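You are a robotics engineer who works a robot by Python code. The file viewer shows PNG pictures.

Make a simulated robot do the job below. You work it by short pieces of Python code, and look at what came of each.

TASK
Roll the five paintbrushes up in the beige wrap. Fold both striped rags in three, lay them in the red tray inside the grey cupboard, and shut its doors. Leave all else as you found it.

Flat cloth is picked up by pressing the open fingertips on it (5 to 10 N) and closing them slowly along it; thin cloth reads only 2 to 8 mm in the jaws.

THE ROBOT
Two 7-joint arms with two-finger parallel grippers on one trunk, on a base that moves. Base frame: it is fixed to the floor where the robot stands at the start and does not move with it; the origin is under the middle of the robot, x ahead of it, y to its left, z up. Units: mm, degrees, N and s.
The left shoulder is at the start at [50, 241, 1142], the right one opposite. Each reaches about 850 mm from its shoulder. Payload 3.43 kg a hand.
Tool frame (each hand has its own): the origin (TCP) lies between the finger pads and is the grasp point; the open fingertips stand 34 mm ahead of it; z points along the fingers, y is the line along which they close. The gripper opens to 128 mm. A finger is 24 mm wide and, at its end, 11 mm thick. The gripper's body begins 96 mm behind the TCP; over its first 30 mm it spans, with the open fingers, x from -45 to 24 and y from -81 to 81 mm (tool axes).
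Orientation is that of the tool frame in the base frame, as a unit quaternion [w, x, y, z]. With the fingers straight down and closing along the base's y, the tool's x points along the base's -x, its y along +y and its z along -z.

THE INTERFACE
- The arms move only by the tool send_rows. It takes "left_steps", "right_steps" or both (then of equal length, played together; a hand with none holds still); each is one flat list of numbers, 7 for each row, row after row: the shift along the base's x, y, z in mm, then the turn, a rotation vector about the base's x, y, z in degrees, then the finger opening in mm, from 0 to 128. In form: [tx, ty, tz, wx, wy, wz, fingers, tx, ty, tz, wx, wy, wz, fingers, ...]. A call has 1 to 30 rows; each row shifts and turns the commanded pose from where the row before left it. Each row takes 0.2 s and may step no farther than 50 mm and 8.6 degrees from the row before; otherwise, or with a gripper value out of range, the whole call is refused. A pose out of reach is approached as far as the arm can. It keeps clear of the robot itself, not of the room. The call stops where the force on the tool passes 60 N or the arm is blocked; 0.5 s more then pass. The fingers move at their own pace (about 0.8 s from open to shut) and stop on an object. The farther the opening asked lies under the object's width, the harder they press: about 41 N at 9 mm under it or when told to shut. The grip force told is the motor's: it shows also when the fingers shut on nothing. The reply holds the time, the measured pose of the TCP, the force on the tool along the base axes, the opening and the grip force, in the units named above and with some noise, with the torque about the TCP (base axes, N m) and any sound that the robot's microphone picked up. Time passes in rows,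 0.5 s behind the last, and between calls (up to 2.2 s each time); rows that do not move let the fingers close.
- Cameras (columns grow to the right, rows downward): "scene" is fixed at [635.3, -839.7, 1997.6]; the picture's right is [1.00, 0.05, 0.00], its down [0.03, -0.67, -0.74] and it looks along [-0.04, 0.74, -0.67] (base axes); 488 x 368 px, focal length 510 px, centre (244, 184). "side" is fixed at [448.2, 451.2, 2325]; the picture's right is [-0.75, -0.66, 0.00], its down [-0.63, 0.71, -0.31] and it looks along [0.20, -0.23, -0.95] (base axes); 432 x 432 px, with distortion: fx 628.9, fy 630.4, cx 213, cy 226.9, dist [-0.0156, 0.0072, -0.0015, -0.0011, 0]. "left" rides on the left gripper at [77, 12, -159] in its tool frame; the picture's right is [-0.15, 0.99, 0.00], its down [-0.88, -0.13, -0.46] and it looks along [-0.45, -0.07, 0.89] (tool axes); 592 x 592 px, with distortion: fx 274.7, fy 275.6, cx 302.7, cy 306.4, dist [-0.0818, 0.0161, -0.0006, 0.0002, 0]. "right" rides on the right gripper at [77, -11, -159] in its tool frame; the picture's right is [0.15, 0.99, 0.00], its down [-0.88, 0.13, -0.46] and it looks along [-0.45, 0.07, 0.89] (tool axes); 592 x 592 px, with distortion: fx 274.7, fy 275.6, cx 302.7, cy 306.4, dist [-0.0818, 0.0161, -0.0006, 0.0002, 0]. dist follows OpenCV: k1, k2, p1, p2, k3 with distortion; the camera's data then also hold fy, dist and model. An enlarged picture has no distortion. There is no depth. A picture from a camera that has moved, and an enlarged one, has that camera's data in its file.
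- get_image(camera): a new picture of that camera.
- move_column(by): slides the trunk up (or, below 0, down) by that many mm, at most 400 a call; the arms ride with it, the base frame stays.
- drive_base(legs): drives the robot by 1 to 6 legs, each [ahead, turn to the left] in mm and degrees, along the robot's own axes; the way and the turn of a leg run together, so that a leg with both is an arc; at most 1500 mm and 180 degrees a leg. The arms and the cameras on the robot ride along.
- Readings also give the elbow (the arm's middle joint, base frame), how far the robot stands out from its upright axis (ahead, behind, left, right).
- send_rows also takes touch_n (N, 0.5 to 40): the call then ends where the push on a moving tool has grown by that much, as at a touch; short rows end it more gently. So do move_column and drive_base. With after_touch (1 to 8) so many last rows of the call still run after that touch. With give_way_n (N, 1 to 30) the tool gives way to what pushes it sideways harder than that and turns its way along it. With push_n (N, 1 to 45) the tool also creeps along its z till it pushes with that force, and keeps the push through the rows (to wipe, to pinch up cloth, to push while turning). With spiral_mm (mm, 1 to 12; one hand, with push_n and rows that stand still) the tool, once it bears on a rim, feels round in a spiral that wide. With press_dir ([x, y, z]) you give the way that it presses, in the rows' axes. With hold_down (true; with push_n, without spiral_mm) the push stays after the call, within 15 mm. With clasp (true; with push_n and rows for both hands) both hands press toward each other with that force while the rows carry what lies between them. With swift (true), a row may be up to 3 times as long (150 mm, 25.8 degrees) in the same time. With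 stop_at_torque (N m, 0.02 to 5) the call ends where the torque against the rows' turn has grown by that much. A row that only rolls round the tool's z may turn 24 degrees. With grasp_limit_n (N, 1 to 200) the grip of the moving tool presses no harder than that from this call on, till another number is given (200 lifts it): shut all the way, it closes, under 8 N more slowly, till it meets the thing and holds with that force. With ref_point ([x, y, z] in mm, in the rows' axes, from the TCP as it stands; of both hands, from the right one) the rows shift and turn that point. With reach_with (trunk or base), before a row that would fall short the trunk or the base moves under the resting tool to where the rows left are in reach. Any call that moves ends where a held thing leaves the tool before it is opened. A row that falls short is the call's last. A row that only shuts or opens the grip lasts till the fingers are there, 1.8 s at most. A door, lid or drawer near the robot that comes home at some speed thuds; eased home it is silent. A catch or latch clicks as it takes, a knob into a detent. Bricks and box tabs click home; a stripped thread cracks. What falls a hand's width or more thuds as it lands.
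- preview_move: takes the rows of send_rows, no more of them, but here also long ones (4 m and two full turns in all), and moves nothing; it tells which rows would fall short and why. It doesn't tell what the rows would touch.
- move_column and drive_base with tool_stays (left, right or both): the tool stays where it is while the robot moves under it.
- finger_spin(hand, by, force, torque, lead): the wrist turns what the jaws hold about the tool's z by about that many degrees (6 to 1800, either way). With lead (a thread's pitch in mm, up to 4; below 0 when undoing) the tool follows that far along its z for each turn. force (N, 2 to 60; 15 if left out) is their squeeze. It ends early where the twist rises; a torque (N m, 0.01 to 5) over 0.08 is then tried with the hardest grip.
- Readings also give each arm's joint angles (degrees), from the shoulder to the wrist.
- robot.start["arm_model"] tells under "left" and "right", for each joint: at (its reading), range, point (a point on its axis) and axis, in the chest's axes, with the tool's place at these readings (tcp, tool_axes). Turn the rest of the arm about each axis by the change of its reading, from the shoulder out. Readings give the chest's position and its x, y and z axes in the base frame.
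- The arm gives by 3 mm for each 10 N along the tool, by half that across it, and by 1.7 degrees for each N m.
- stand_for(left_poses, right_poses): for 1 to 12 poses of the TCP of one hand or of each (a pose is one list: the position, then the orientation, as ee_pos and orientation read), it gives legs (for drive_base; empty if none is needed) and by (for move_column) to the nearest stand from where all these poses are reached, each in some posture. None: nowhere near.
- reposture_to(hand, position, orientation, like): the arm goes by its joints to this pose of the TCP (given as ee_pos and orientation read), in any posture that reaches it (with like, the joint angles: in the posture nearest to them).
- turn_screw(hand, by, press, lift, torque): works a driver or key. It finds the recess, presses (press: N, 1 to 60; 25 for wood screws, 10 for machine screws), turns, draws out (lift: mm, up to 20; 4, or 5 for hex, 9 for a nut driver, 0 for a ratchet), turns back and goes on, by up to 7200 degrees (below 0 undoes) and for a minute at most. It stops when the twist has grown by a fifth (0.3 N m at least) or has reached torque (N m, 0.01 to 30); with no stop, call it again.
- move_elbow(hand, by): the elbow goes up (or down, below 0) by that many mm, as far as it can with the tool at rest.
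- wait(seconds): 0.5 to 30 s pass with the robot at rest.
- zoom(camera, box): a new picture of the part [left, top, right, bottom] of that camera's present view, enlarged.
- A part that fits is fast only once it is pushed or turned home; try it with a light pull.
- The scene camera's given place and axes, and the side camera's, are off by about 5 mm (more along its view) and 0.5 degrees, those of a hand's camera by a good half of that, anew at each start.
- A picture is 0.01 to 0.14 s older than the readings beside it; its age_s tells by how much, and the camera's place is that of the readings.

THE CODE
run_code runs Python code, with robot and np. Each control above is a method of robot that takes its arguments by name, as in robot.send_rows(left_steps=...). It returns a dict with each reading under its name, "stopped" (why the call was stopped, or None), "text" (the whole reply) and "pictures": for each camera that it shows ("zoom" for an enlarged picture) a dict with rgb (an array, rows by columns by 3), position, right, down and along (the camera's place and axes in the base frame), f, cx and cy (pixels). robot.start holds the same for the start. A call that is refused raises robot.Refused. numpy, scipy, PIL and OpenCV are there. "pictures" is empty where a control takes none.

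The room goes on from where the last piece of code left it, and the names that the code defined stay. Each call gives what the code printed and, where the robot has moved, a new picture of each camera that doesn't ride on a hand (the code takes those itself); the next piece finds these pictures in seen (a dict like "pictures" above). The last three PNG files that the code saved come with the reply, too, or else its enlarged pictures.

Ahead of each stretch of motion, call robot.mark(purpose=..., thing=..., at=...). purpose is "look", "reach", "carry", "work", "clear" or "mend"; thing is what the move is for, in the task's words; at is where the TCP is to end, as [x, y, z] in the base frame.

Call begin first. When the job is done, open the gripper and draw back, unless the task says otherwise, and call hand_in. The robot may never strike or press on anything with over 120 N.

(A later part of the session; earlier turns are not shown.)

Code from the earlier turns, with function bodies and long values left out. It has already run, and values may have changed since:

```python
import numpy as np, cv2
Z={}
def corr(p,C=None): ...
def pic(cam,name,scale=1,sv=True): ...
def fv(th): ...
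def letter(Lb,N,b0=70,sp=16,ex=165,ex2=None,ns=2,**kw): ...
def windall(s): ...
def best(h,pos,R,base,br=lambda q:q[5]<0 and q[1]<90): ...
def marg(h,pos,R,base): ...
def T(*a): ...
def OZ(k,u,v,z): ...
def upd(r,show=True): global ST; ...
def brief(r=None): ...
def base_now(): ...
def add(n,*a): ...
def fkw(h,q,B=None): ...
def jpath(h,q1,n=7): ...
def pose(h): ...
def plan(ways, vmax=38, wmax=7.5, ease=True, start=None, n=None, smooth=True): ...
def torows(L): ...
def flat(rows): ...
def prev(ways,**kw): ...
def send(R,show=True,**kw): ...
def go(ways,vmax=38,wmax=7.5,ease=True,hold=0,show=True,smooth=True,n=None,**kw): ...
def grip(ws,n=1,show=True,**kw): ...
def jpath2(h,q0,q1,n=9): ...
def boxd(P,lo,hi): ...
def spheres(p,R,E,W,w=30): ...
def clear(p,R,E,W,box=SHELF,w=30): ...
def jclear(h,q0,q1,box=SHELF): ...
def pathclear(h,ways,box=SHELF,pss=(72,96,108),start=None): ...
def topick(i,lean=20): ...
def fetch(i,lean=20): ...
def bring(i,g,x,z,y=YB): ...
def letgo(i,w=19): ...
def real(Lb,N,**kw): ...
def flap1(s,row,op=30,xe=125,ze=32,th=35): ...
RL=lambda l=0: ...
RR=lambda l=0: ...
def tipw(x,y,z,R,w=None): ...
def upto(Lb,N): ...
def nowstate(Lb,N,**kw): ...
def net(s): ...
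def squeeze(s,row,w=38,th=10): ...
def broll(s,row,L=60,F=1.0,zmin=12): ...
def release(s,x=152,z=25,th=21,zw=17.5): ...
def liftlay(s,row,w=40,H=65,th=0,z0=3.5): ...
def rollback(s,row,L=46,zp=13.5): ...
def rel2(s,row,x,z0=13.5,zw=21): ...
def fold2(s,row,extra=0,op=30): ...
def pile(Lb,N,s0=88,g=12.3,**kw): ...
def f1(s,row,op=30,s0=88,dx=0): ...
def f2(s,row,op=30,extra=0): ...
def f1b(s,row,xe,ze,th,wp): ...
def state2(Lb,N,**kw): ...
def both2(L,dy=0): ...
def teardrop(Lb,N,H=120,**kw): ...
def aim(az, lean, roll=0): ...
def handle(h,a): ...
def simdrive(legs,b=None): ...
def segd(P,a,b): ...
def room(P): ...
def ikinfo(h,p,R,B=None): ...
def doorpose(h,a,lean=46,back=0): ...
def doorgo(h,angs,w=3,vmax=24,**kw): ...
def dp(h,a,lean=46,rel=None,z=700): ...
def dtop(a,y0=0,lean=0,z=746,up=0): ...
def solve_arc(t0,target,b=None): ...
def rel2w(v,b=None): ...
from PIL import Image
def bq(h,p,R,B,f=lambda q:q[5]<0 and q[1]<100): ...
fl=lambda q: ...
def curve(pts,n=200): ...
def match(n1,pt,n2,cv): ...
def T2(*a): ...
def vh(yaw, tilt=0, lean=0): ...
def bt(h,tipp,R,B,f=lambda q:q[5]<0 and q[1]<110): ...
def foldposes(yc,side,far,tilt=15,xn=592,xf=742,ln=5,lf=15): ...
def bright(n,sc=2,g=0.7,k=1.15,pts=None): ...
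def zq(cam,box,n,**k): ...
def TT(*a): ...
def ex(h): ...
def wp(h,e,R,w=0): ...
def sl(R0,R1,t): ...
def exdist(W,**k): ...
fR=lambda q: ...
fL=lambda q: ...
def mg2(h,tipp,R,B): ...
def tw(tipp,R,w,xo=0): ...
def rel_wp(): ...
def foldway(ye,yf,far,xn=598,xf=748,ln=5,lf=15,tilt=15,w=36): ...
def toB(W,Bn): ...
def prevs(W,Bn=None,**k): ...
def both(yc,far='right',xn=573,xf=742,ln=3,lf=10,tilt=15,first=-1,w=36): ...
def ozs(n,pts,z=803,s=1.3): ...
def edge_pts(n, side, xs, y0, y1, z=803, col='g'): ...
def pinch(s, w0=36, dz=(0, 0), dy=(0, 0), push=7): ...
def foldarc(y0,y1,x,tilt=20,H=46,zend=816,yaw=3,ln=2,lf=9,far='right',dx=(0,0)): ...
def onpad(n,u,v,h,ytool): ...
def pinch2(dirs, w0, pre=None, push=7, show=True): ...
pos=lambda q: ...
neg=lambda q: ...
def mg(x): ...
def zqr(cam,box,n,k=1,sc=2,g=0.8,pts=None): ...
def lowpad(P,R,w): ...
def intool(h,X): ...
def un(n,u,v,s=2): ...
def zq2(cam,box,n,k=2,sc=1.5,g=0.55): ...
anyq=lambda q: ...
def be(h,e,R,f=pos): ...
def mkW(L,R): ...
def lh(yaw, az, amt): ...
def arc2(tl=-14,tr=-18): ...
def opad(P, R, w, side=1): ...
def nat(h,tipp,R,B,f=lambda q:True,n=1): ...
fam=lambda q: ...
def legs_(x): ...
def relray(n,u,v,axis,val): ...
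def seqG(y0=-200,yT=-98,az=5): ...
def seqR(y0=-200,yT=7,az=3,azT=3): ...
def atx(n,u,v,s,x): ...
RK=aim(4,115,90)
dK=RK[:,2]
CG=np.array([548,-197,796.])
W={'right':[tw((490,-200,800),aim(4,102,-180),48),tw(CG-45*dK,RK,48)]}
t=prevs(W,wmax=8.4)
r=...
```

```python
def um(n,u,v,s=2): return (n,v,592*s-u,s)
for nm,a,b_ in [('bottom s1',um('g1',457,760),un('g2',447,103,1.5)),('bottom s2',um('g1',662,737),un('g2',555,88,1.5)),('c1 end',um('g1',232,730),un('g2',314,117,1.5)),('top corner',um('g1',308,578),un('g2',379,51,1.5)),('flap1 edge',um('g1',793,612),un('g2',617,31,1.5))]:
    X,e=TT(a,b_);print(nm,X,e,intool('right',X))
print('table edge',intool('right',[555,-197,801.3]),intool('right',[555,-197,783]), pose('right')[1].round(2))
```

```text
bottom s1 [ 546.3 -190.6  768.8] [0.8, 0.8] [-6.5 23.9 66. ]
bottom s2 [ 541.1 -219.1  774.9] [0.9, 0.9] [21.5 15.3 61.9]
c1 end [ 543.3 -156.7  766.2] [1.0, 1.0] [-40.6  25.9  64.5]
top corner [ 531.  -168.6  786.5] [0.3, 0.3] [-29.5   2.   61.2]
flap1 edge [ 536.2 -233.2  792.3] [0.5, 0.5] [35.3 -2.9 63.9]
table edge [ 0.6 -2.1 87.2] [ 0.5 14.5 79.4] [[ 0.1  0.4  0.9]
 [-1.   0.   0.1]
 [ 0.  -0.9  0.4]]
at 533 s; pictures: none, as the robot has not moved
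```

```python
p0,R0=pose('right')
def lp(y,z,w,x=0): return (p0+R0@[x,y-w/2,z-34],R0,w)
robot.mark(purpose='reach',thing='green striped rag',at=np.round(lp(2,77,3)[0]).tolist())
r=go({'right':[lp(31,52,57),lp(31,85,57)]},vmax=13)
zqr('right',[215,190,395,370],'g1',k=-1,sc=1.5,g=0.6)
if not r['stopped']:
    r=go({'right':[lp(26,84,52),lp(16,76.5,36),lp(8,76.5,18),lp(2,77,3)[:2]+(0,)]},vmax=4.5)
    r=grip({'right':0})
    zqr('right',[215,190,395,370],'g3',k=-1,sc=1.5,g=0.6);zq('scene',[195,300,265,368],'c7',sc=2,g=0.7)
```

```text
left [459.7, 741.5, 567.0] F [-2.9, 0.5, 0.1] w 30.6 g 0.0 q [130, 141, -145, 130, -129, 80, -172] E [126.0, 814.0, 812.0]
right [523.5, -199.0, 781.8] F [0.7, -3.1, -1.8] w 57.1 g 0.0 q [-17, 27, 30, 90, -22, 49, -28] E [78.0, -27.0, 710.0]
base [163.7, 354.3, -10.7] chest [162.8, 355.6, 974.6] t 534.5
left [459.6, 741.6, 566.9] F [-2.8, 0.9, 0.4] w 30.6 g 0.0 q [130, 141, -146, 130, -129, 80, -172] E [126.0, 814.0, 812.0]
right [515.6, -199.2, 781.6] F [1.6, -3.0, 1.0] w 3.4 g 39.8 q [-18, 27, 31, 90, -21, 49, -28] E [73.0, -25.0, 711.0]
base [163.6, 354.3, -10.7] chest [162.6, 355.8, 974.7] t 536.1
left [459.6, 741.6, 566.9] F [-2.7, 0.9, 0.4] w 30.6 g 0.1 q [130, 141, -146, 130, -129, 80, -172] E [126.0, 814.0, 812.0]
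right [515.7, -199.2, 781.3] F [1.3, -3.0, 1.4] w 3.4 g 39.7 q [-18, 27, 31, 90, -21, 49, -28] E [73.0, -24.0, 711.0]
base [163.7, 354.3, -10.7] chest [162.6, 355.8, 974.6] t 536.4
at 536 s; pictures: scene, side, g1b.png, g3b.png, c7b.png
```

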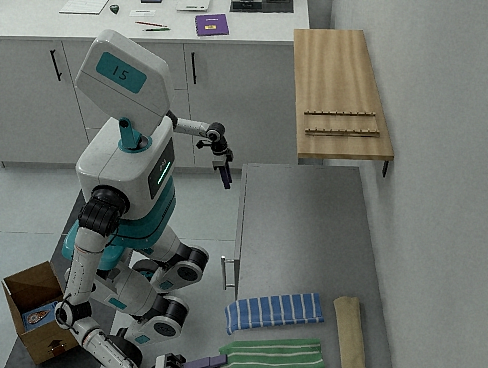

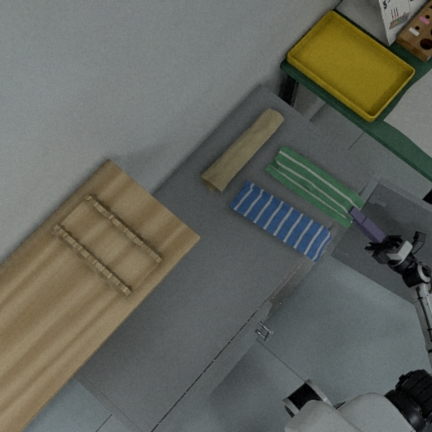

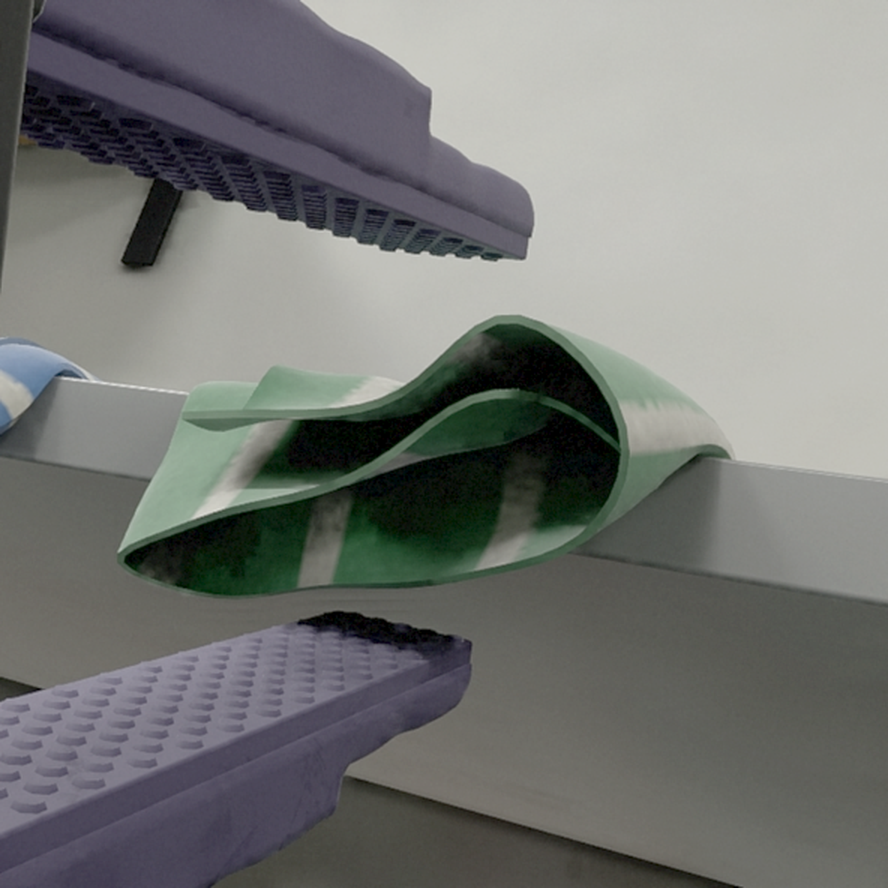

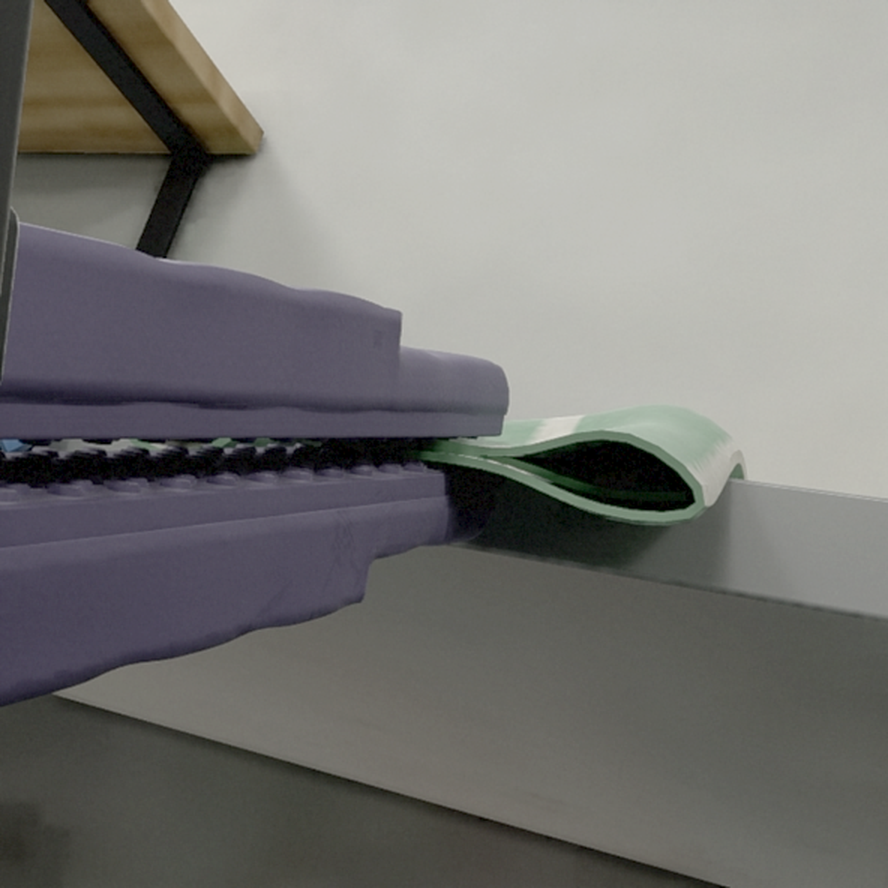

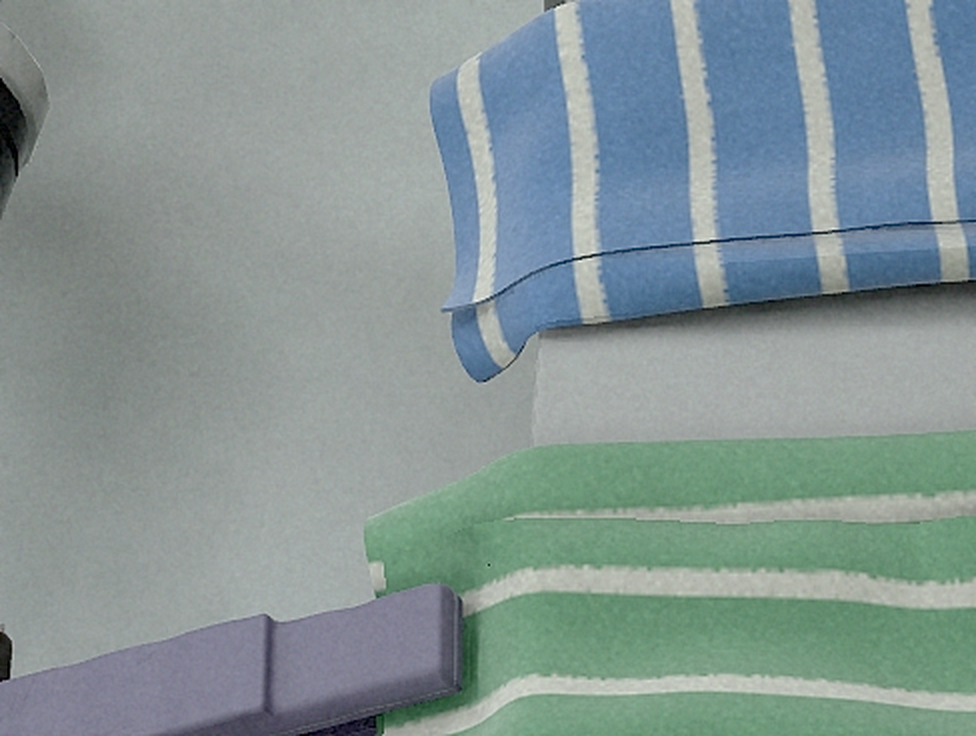

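```python
W={'right':[tw((537,-197,850),aim(4,106,90),0),tw((522,-197,950),aim(4,94,90),0),tw((508,-196,1042),aim(4,88,90),0)]}
t=prevs(W,vmax=22);print(t)
if 'every row' in t:
    robot.mark(purpose='carry',thing='green striped rag',at=[474,-198,1043])
    r=go(W,vmax=24,wmax=6)
    zq('scene',[170,250,310,368],'c7',sc=2,g=0.7);zq('side',[290,130,410,250],'s4',sc=2);pic('right','r0')
```

```text
preview 14 rows: every row is in reach
left [459.7, 741.5, 567.0] F [-2.4, 0.6, 0.2] w 30.6 g 0.0 q [130, 141, -145, 130, -128, 80, -172] E [126.0, 814.0, 811.0]
right [474.7, -197.7, 1042.2] F [2.1, -2.6, -2.6] w 3.4 g 39.9 q [-66, 58, 94, 120, -57, 33, 62] E [-17.0, -134.0, 915.0]
base [163.7, 354.3, -10.7] chest [162.8, 355.6, 973.3] t 539.4
at 541 s; pictures: scene, side, c7b.png, s4b.png, r0.png
```

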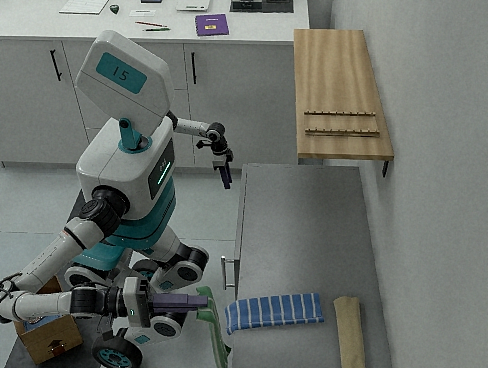

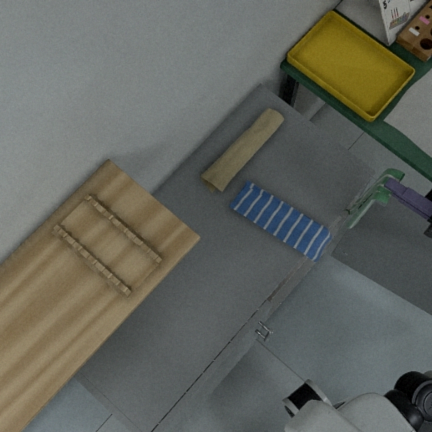

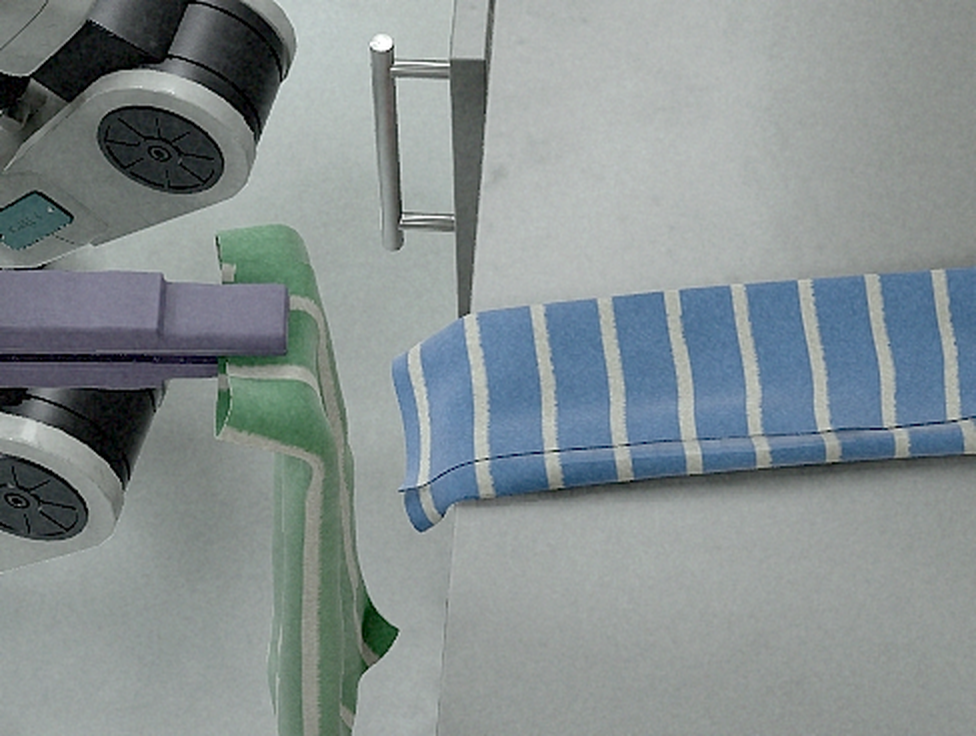

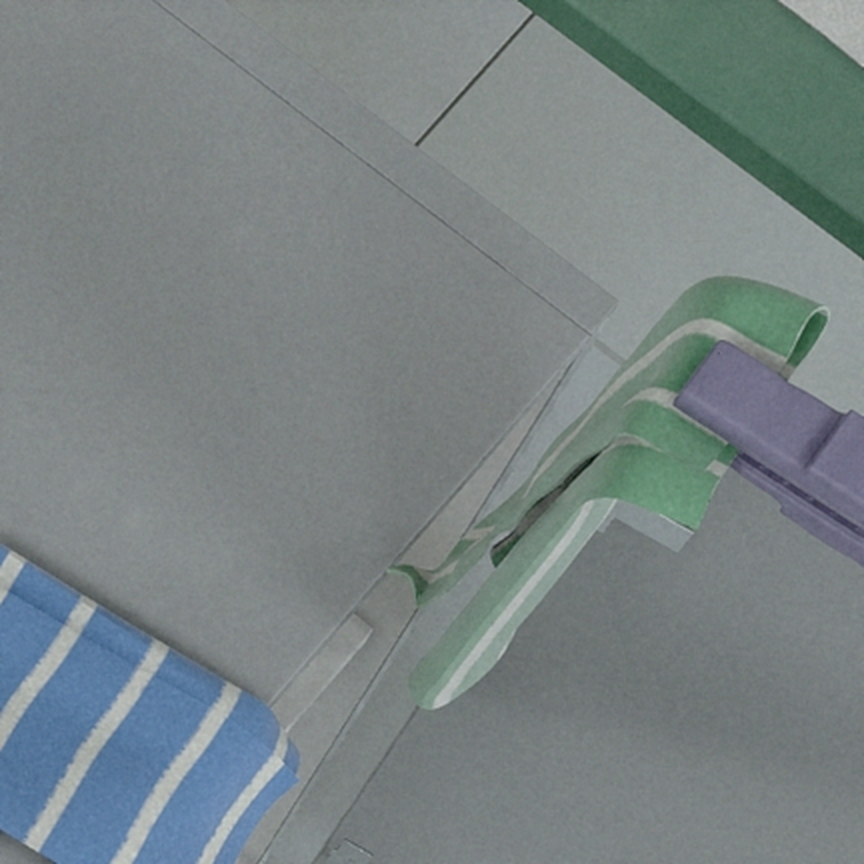

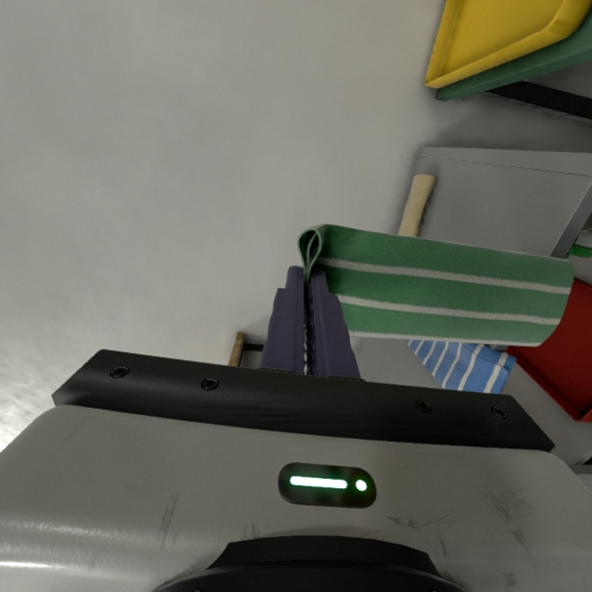

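```python
def ray_at(n,u,v,axis,val):
    a=OZ(n,u,v,300.);b_=OZ(n,u,v,600.);t=(val-a[axis])/(b_[axis]-a[axis]);return np.round(a+t*(b_-a),1)
print([ray_at('r0',u,v,0,517).tolist() for u,v in [(574,262),(568,300),(556,325),(540,345)]])
W={'right':[tw((505,-190,890),aim(4,92,90),0),tw((508,-160,750),aim(3,99,90),0),tw((535,-112,714),aim(2,101,90),0)]}
I={'right':[tw((700,-98,714),aim(1,101,90),0),tw((878,-98,700),aim(0,97,90),0)]}
t=prevs({'right':W['right']+I['right']},vmax=30);print(t)
if 'every row' in t:
    robot.mark(purpose='carry',thing='green striped rag',at=[844,-98,696])
    r=go(W,vmax=28,wmax=6)
    pic('right','r0',sv=False);Image.fromarray(np.clip(255*(Z['r0']['rgb']/255)**0.6,0,255).astype(np.uint8)).rotate(-90).resize((1000,1000),Image.LANCZOS).save('r0r.png')
```

```text
[[517.0, -241.0, 824.8], [517.0, -207.4, 806.3], [517.0, -181.1, 800.7], [517.0, -157.0, 802.8]]
preview 25 rows: every row is in reach
left [459.7, 741.5, 567.0] F [-2.6, 0.9, 0.6] w 30.6 g 0.0 q [130, 141, -145, 130, -129, 80, -172] E [126.0, 814.0, 812.0]
right [501.7, -113.3, 707.9] F [0.9, -4.6, -0.2] w 3.4 g 39.3 q [-23, 5, 36, 106, -58, 47, -11] E [57.0, 89.0, 684.0]
base [163.7, 354.3, -10.7] chest [162.8, 355.6, 973.9] t 545.9
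at 546 s; pictures: scene, side, r0r.png
```

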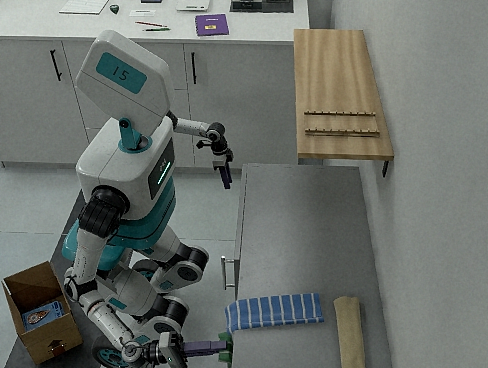

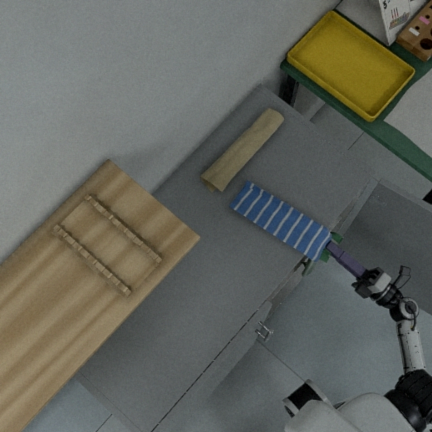

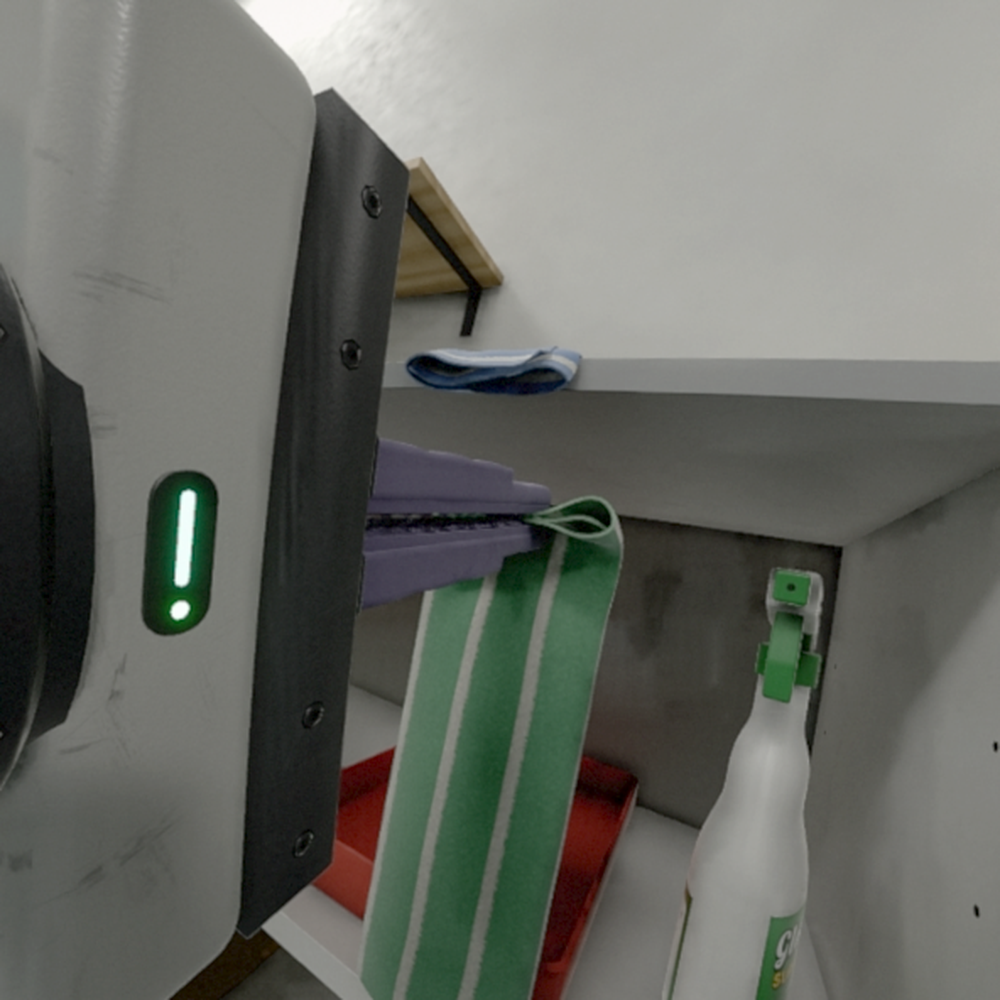

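```python
I={'right':[tw((572,-102,730),aim(1,106,90),0),tw((620,-99,727),aim(1,104,90),0),tw((670,-98,703),aim(1,100,90),0),tw((800,-98,700),aim(0,96,90),0),tw((874,-98,699),aim(0,93,90),0)]}
Lg={'right':[tw((858,-98,680),aim(0,90,90),0),tw((825,-98,643),aim(0,84,90),0),tw((765,-98,583),aim(0,72,90),0),tw((705,-98,523),aim(0,57,90),0),tw((655,-98,466),aim(0,43,90),0)]}
t=prevs({'right':I['right']+Lg['right']},vmax=30);print(t)
def rr(n='r0',g=0.55):
    pic('right',n,sv=False);Image.fromarray(np.clip(255*(Z[n]['rgb']/255)**g*1.1,0,255).astype(np.uint8)).rotate(-90).resize((1184,1184),Image.LANCZOS).crop((384,300,1184,1184)).save(n+'r.png')
if 'every row' in t:
    r=go({'right':I['right'][:3]},vmax=22,wmax=5)
    rr('r0')
```

```text
preview 23 rows: every row is in reach
left [459.7, 741.5, 567.0] F [-2.8, 1.0, 0.5] w 30.6 g 0.1 q [130, 141, -145, 130, -129, 80, -172] E [126.0, 814.0, 812.0]
right [636.5, -98.6, 697.0] F [0.2, -3.0, -0.6] w 3.4 g 39.1 q [-4, 6, 24, 93, -67, 36, -11] E [156.0, 68.0, 666.0]
base [163.7, 354.3, -10.7] chest [162.8, 355.6, 974.0] t 549.6
at 550 s; pictures: scene, side, r0r.png
```

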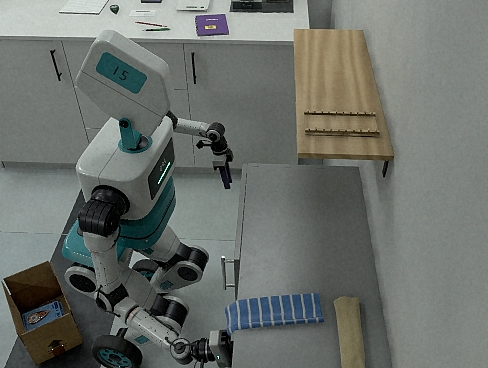

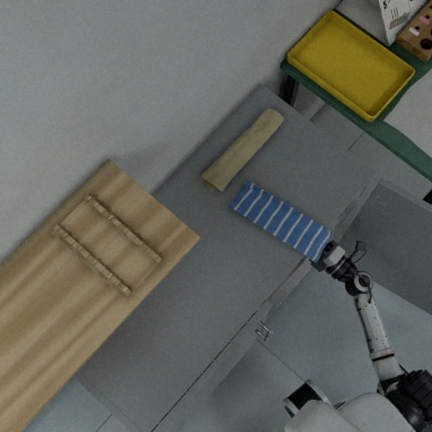

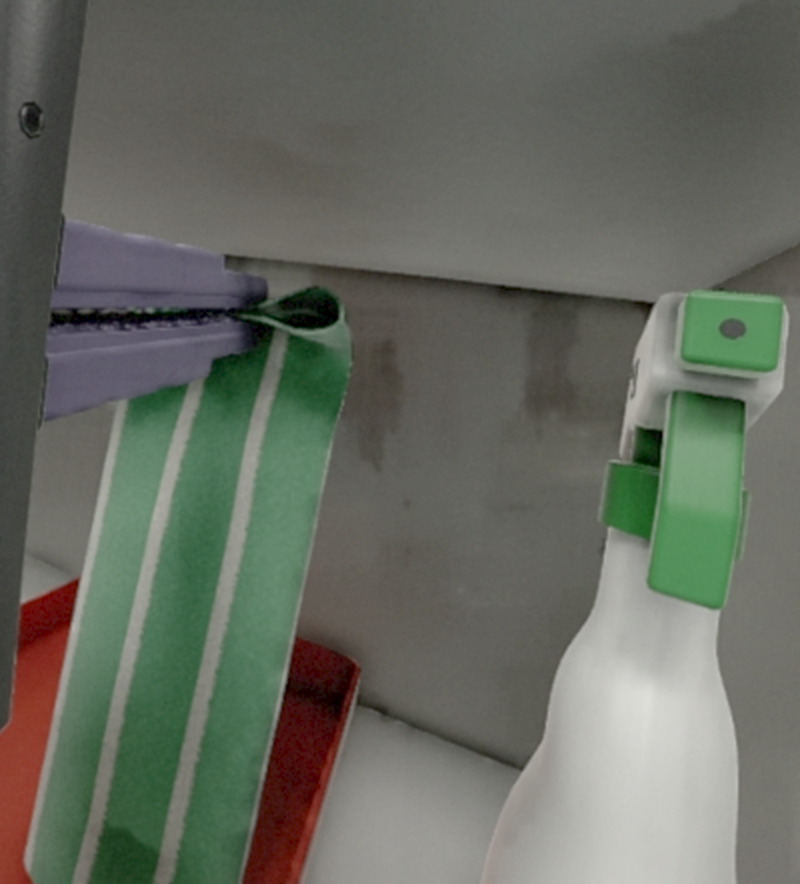

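```python
def uc(n,u,v): return um(n,u+384,v+300,2)
print('nozzle',TT(uc('r0',733,328),un('g2',495,195,1.5)))
print('tray far right corner',TT(uc('r0',357,662),un('g2',220,360,1.5)))
def onax(n,u,v,axis,val):
    _,a,b_,s=uc(n,u,v); return ray_at(n,a/s,b_/s,axis,val)
print('back wall foot',onax('r0',440,735,2,445),'back wall top',onax('r0',500,287,2,783))
print('cap left',onax('r0',603,490,0,665),'head left',onax('r0',630,380,0,680),'cam',Z['r0']['position'])
print('strip sides',onax('r0',250,800,0,685),onax('r0',40,800,0,685))
```

```text
nozzle (array([ 621.4, -226.4,  710.2]), [0.4, 0.4])
tray far right corner (array([ 889. , -145.7,  504.8]), [1.2, 1.2])
back wall foot [ 962.1 -209.4  445. ] back wall top [ 936.4 -195.8  783. ]
cap left [ 665.  -217.8  669.8] head left [ 680.  -224.1  702.4] cam [ 479.4 -178.   681.1]
strip sides [ 685.  -136.3  532.6] [685.  -50.6 485.3]
at 550 s; pictures: none, as the robot has not moved
```

```python
for k in (3,4): I['right'][k][0][1]-=2
for a in Lg['right']: a[0][1]-=2
r=go({'right':I['right'][3:]},vmax=26,wmax=5)
rr('r0')
if not r['stopped']:
    robot.mark(purpose='carry',thing='green striped rag',at=np.round(Lg['right'][-1][0]).tolist())
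    r=go({'right':Lg['right'][:2]},vmax=12,wmax=4)
    rr('r1')
```

```text
left [459.7, 741.5, 567.0] F [-3.0, 1.6, 1.4] w 30.6 g 0.0 q [130, 141, -146, 130, -129, 80, -172] E [126.0, 814.0, 812.0]
right [838.8, -100.7, 696.5] F [1.2, -2.4, -0.4] w 3.4 g 39.2 q [32, 8, 14, 53, -75, 27, -16] E [336.0, 30.9, 726.0]
base [163.7, 354.3, -10.7] chest [162.8, 355.6, 974.7] t 554.2
left [459.7, 741.5, 566.9] F [-3.0, 1.8, 1.3] w 30.6 g 0.0 q [130, 141, -146, 130, -129, 80, -172] E [126.0, 814.0, 812.0]
right [790.9, -100.1, 647.1] F [1.7, -1.9, 0.6] w 3.4 g 39.5 q [21, 16, 2, 65, -86, 20, 9] E [275.0, 1.0, 704.0]
base [163.7, 354.3, -10.7] chest [162.8, 355.6, 974.7] t 556.2
at 556 s; pictures: scene, side, r0r.png, r1r.png
```

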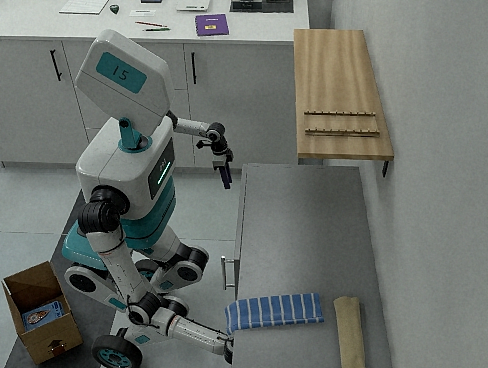

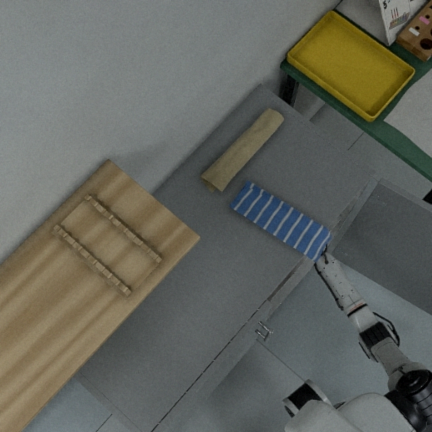

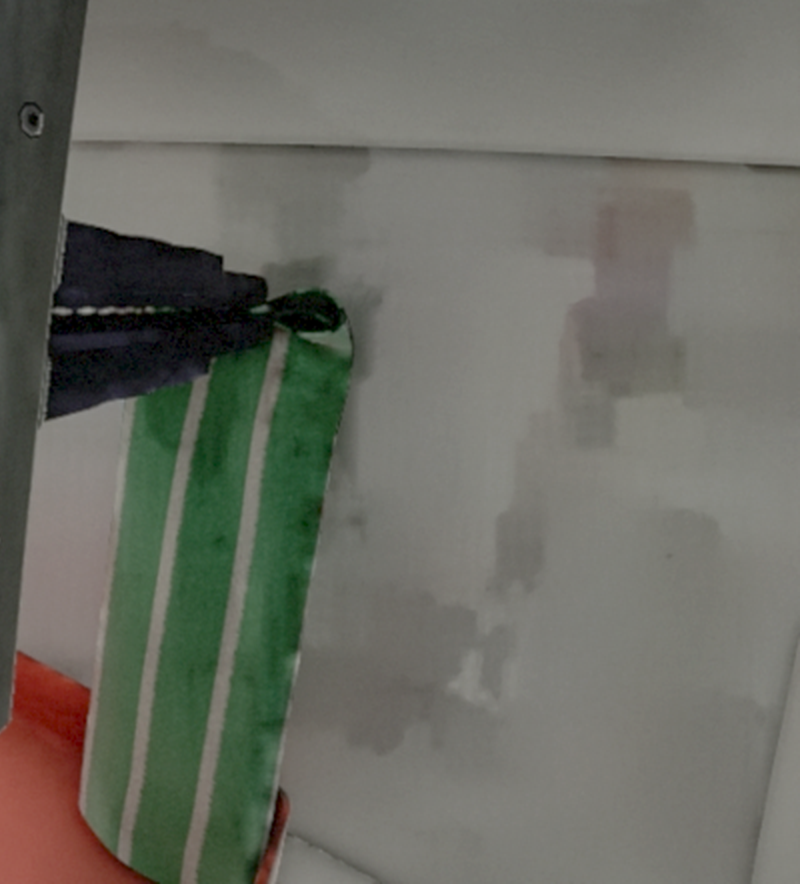

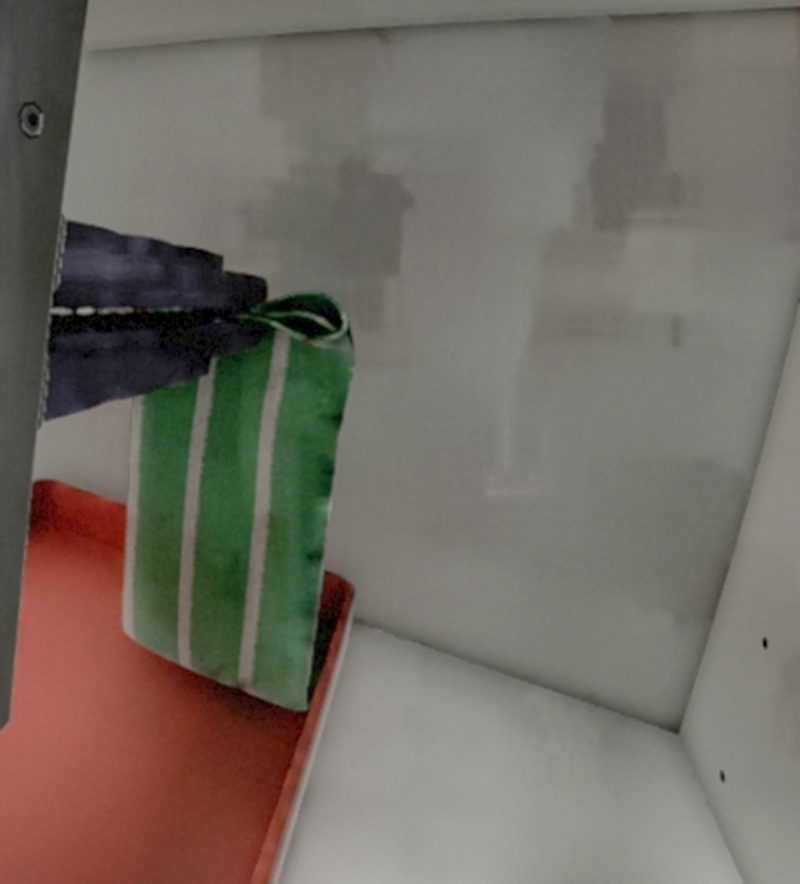

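```python
for z in (452,460):
    print(z,[onax('r1',u,v,2,z).tolist() for u,v in [(125,635),(185,665),(246,688),(305,708)]])
print('rim',[onax('r1',u,v,2,480).tolist() for u,v in [(353,590),(320,700),(275,880),(38,482),(125,503)]])
print('floor edge',[onax('r1',u,v,2,449).tolist() for u,v in [(305,722),(252,880),(35,527),(122,548)]])
print('wall foot',onax('r1',500,672,2,445),onax('r1',682,733,2,445))
```

```text
452 [[859.8, -40.9, 452.0], [858.9, -78.4, 452.0], [862.0, -110.9, 452.0], [865.6, -140.0, 452.0]]
460 [[851.8, -45.7, 460.0], [850.9, -81.9, 460.0], [853.9, -113.3, 460.0], [857.4, -141.3, 460.0]]
rim [[928.9, -145.9, 480.0], [844.2, -149.0, 480.0], [769.0, -154.8, 480.0], [923.3, 80.1, 480.0], [936.4, 12.3, 480.0]]
floor edge [[860.8, -141.7, 449.0], [785.9, -144.2, 449.0], [915.6, 75.0, 449.0], [930.9, 9.1, 449.0]]
wall foot [ 951.  -228.5  445. ] [ 952.5 -312.6  445. ]
at 556 s; pictures: none, as the robot has not moved
```

```python
Lg2={'right':[tw((768,-96,583),aim(1,72,90),0),tw((708,-96,523),aim(2,57,90),0),tw((662,-97,472),aim(2,45,90),0)]}
t=prevs(Lg2,vmax=16);print(t)
if 'every row' in t:
    r=go(Lg2,vmax=16,wmax=5)
    pic('right','r0',sv=False)
    def rr2(n,g=0.55,box=(384,100,1184,984)): Image.fromarray(np.clip(255*(Z[n]['rgb']/255)**g*1.1,0,255).astype(np.uint8)).rotate(-90).resize((1184,1184),Image.LANCZOS).crop(box).save(n+'r.png')
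    rr2('r0'); zqr('right',[150,200,380,430],'g1',k=-1,sc=2,g=0.55)
```

```text
preview 15 rows: every row is in reach
left [459.7, 741.5, 567.0] F [-1.3, 1.9, 0.8] w 30.6 g 0.1 q [130, 141, -145, 130, -129, 80, -172] E [126.0, 814.0, 812.0]
right [638.4, -97.6, 495.5] F [2.8, -2.0, 1.4] w 3.4 g 39.4 q [4, 22, 2, 83, -141, 46, 65] E [185.0, -15.0, 690.0]
base [163.7, 354.3, -10.7] chest [162.8, 355.6, 974.1] t 559.9
at 560 s; pictures: scene, side, r0r.png, g1b.png
```

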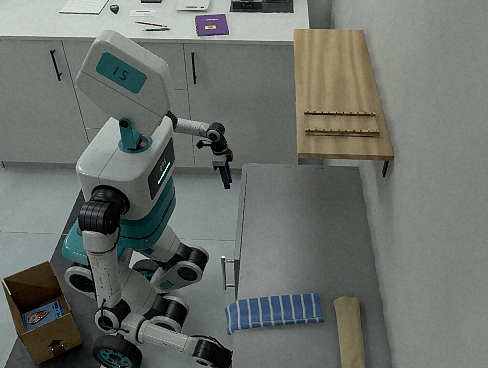

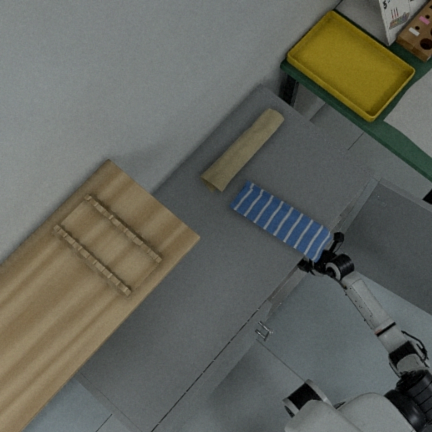

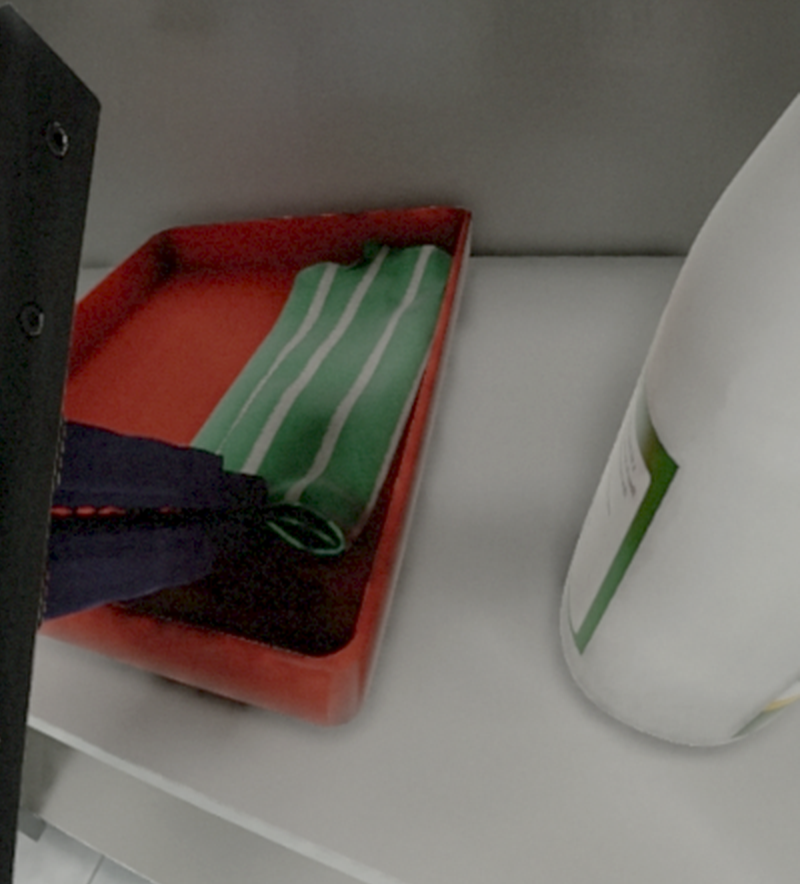

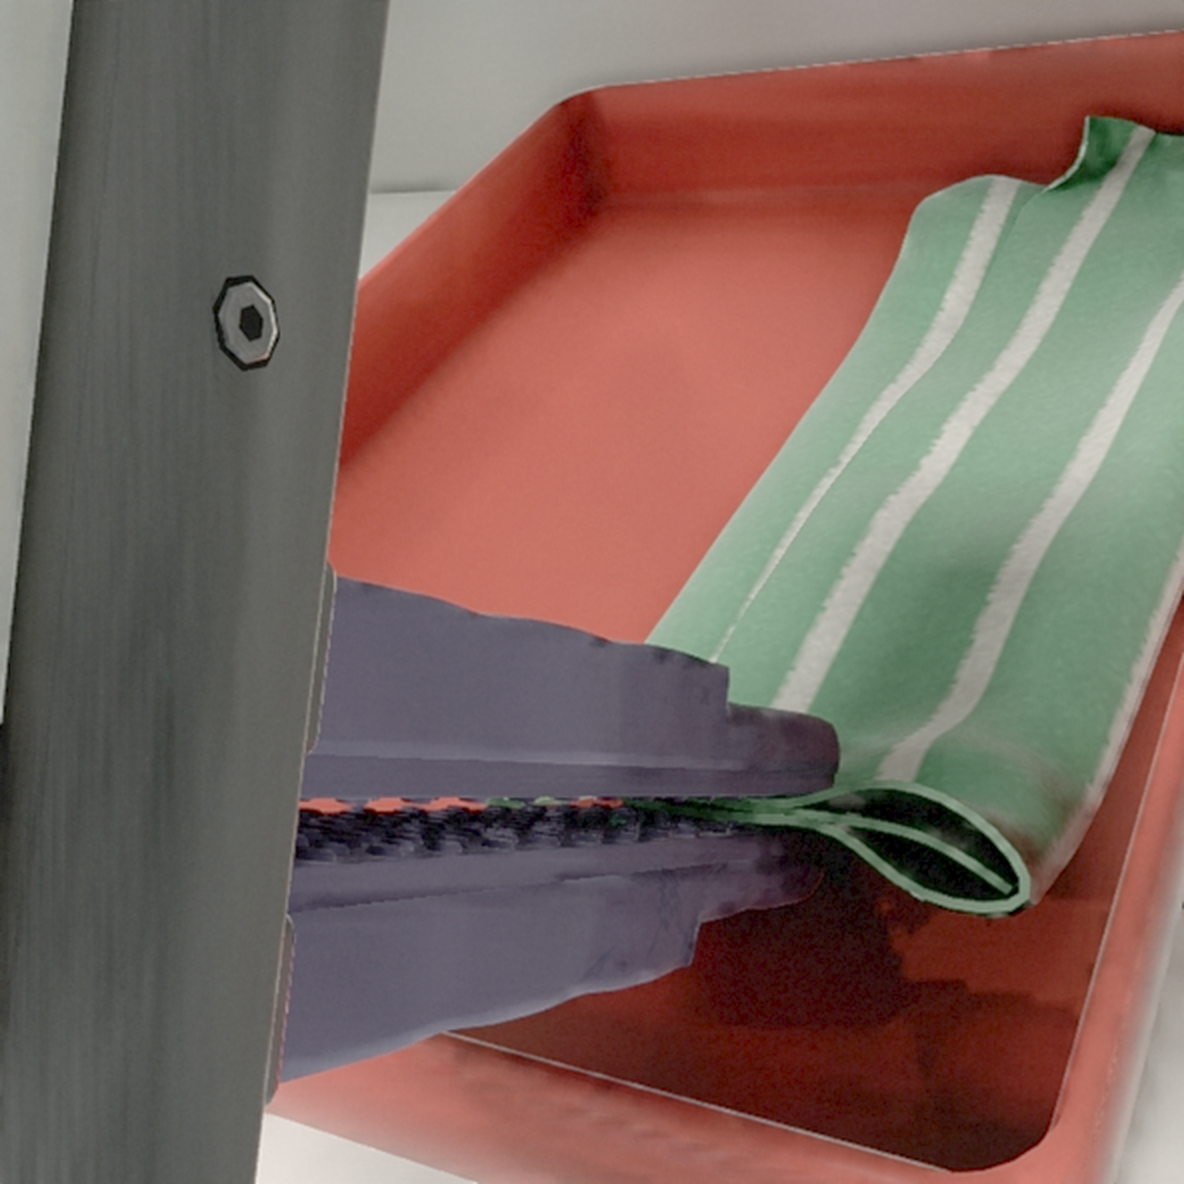

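```python
import inspect
brief()
rr('r0'); rr2('r0')
p,R=pose('right'); print(p,R, p+34*R[:,2])
W={'right':[tw((657,-97,464),aim(2,45,90),0),tw((657,-97,463),aim(2,45,90),18),tw((652,-97,468),aim(2,35,90),20),tw((640,-97,510),aim(2,40,90),20)]}
print(prevs(W))
for L in (45,40,35,30):
    R=aim(2,L,90); p=np.array([657,-97,464.])-34*R[:,2]
    print(L, [np.round(p+R@np.array(v)) for v in ([0,81,-96],[0,-81,-96],[77,-11,-159],[0,0,-250],[0,0,-330])])
```

```text
left [459.7, 741.5, 567.0] F [-1.3, 1.9, 0.8] w 30.6 g 0.1 q [130, 141, -145, 130, -129, 80, -172] E [126.0, 814.0, 812.0]
right [638.4, -97.6, 495.5] F [2.8, -2.0, 1.4] w 3.4 g 39.4 q [4, 22, 2, 83, -141, 46, 65] E [185.0, -15.0, 690.0]
base [163.7, 354.3, -10.7] chest [162.8, 355.6, 974.1] t 559.9
[638.4 -97.6 495.5] [[ 0.  -0.7  0.7]
 [-1.  -0.   0. ]
 [ 0.  -0.7 -0.7]] [662.4 -96.8 471.5]
preview 5 rows: every row is in reach
45 [array([ 508., -102.,  499.]), array([622., -98., 613.]), array([ 531., -178.,  608.]), array([ 456., -104.,  665.]), array([ 400., -106.,  721.])]
40 [array([ 511., -102.,  512.]), array([636., -98., 616.]), array([ 544., -178.,  619.]), array([ 475., -103.,  682.]), array([ 423., -105.,  743.])]
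35 [array([ 516., -102.,  524.]), array([649., -97., 617.]), array([ 558., -178.,  628.]), array([ 494., -103.,  697.]), array([ 448., -104.,  762.])]
30 [array([ 522., -102.,  536.]), array([662., -97., 617.]), array([ 573., -177.,  637.]), array([ 515., -102.,  710.]), array([ 475., -103.,  779.])]
at 560 s; pictures: scene, side, r0r.png
```

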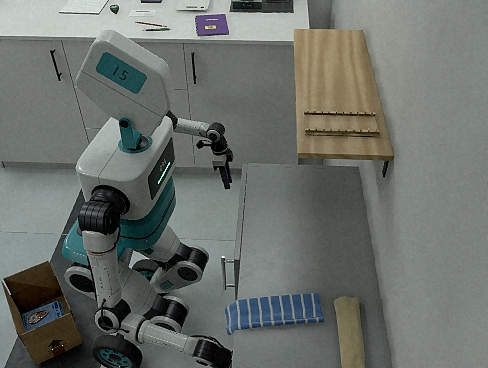

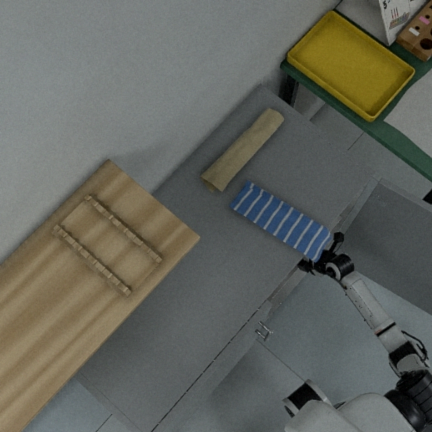

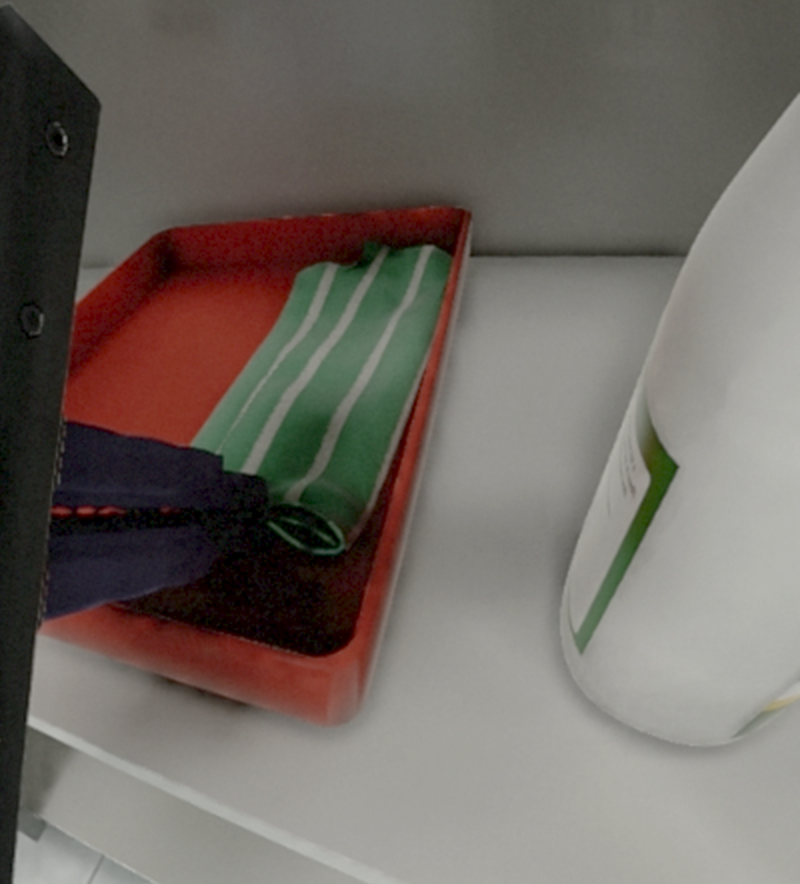

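```python
robot.mark(purpose='carry',thing='green striped rag',at=[637,-97,494])
W={'right':[tw((657,-97,467),aim(2,38,90),0)]}
W2={'right':[tw((648,-97,476),aim(2,35,90),17),tw((630,-97,505),aim(2,38,90),18)]}
print(prevs({'right':W['right']+W2['right']}))
r=go(W,vmax=10,wmax=3)
robot.mark(purpose='clear',thing='green striped rag',at=[609,-97,532])
r=grip({'right':17},n=2)
rr('r0'); rr2('r0')
```

```text
preview 4 rows: every row is in reach
left [459.7, 741.5, 566.9] F [-1.4, 1.6, 0.8] w 30.6 g 0.2 q [130, 141, -145, 130, -129, 80, -172] E [126.0, 814.0, 812.0]
right [635.9, -97.9, 493.9] F [3.1, -0.8, 1.6] w 3.4 g 39.6 q [8, 23, 1, 82, -145, 55, 70] E [202.0, -20.0, 694.0]
base [163.7, 354.3, -10.7] chest [162.7, 355.7, 974.1] t 561.2
left [459.7, 741.5, 566.9] F [-1.5, 2.0, 0.7] w 30.6 g 0.1 q [130, 141, -145, 130, -129, 80, -172] E [126.0, 814.0, 812.0]
right [635.8, -97.8, 493.7] F [2.8, -0.7, 1.3] w 17.3 g 0.0 q [8, 23, 1, 82, -145, 55, 70] E [202.0, -20.0, 694.0]
base [163.7, 354.3, -10.7] chest [162.8, 355.6, 974.1] t 562.4
at 562 s; pictures: scene, side, r0r.png
```

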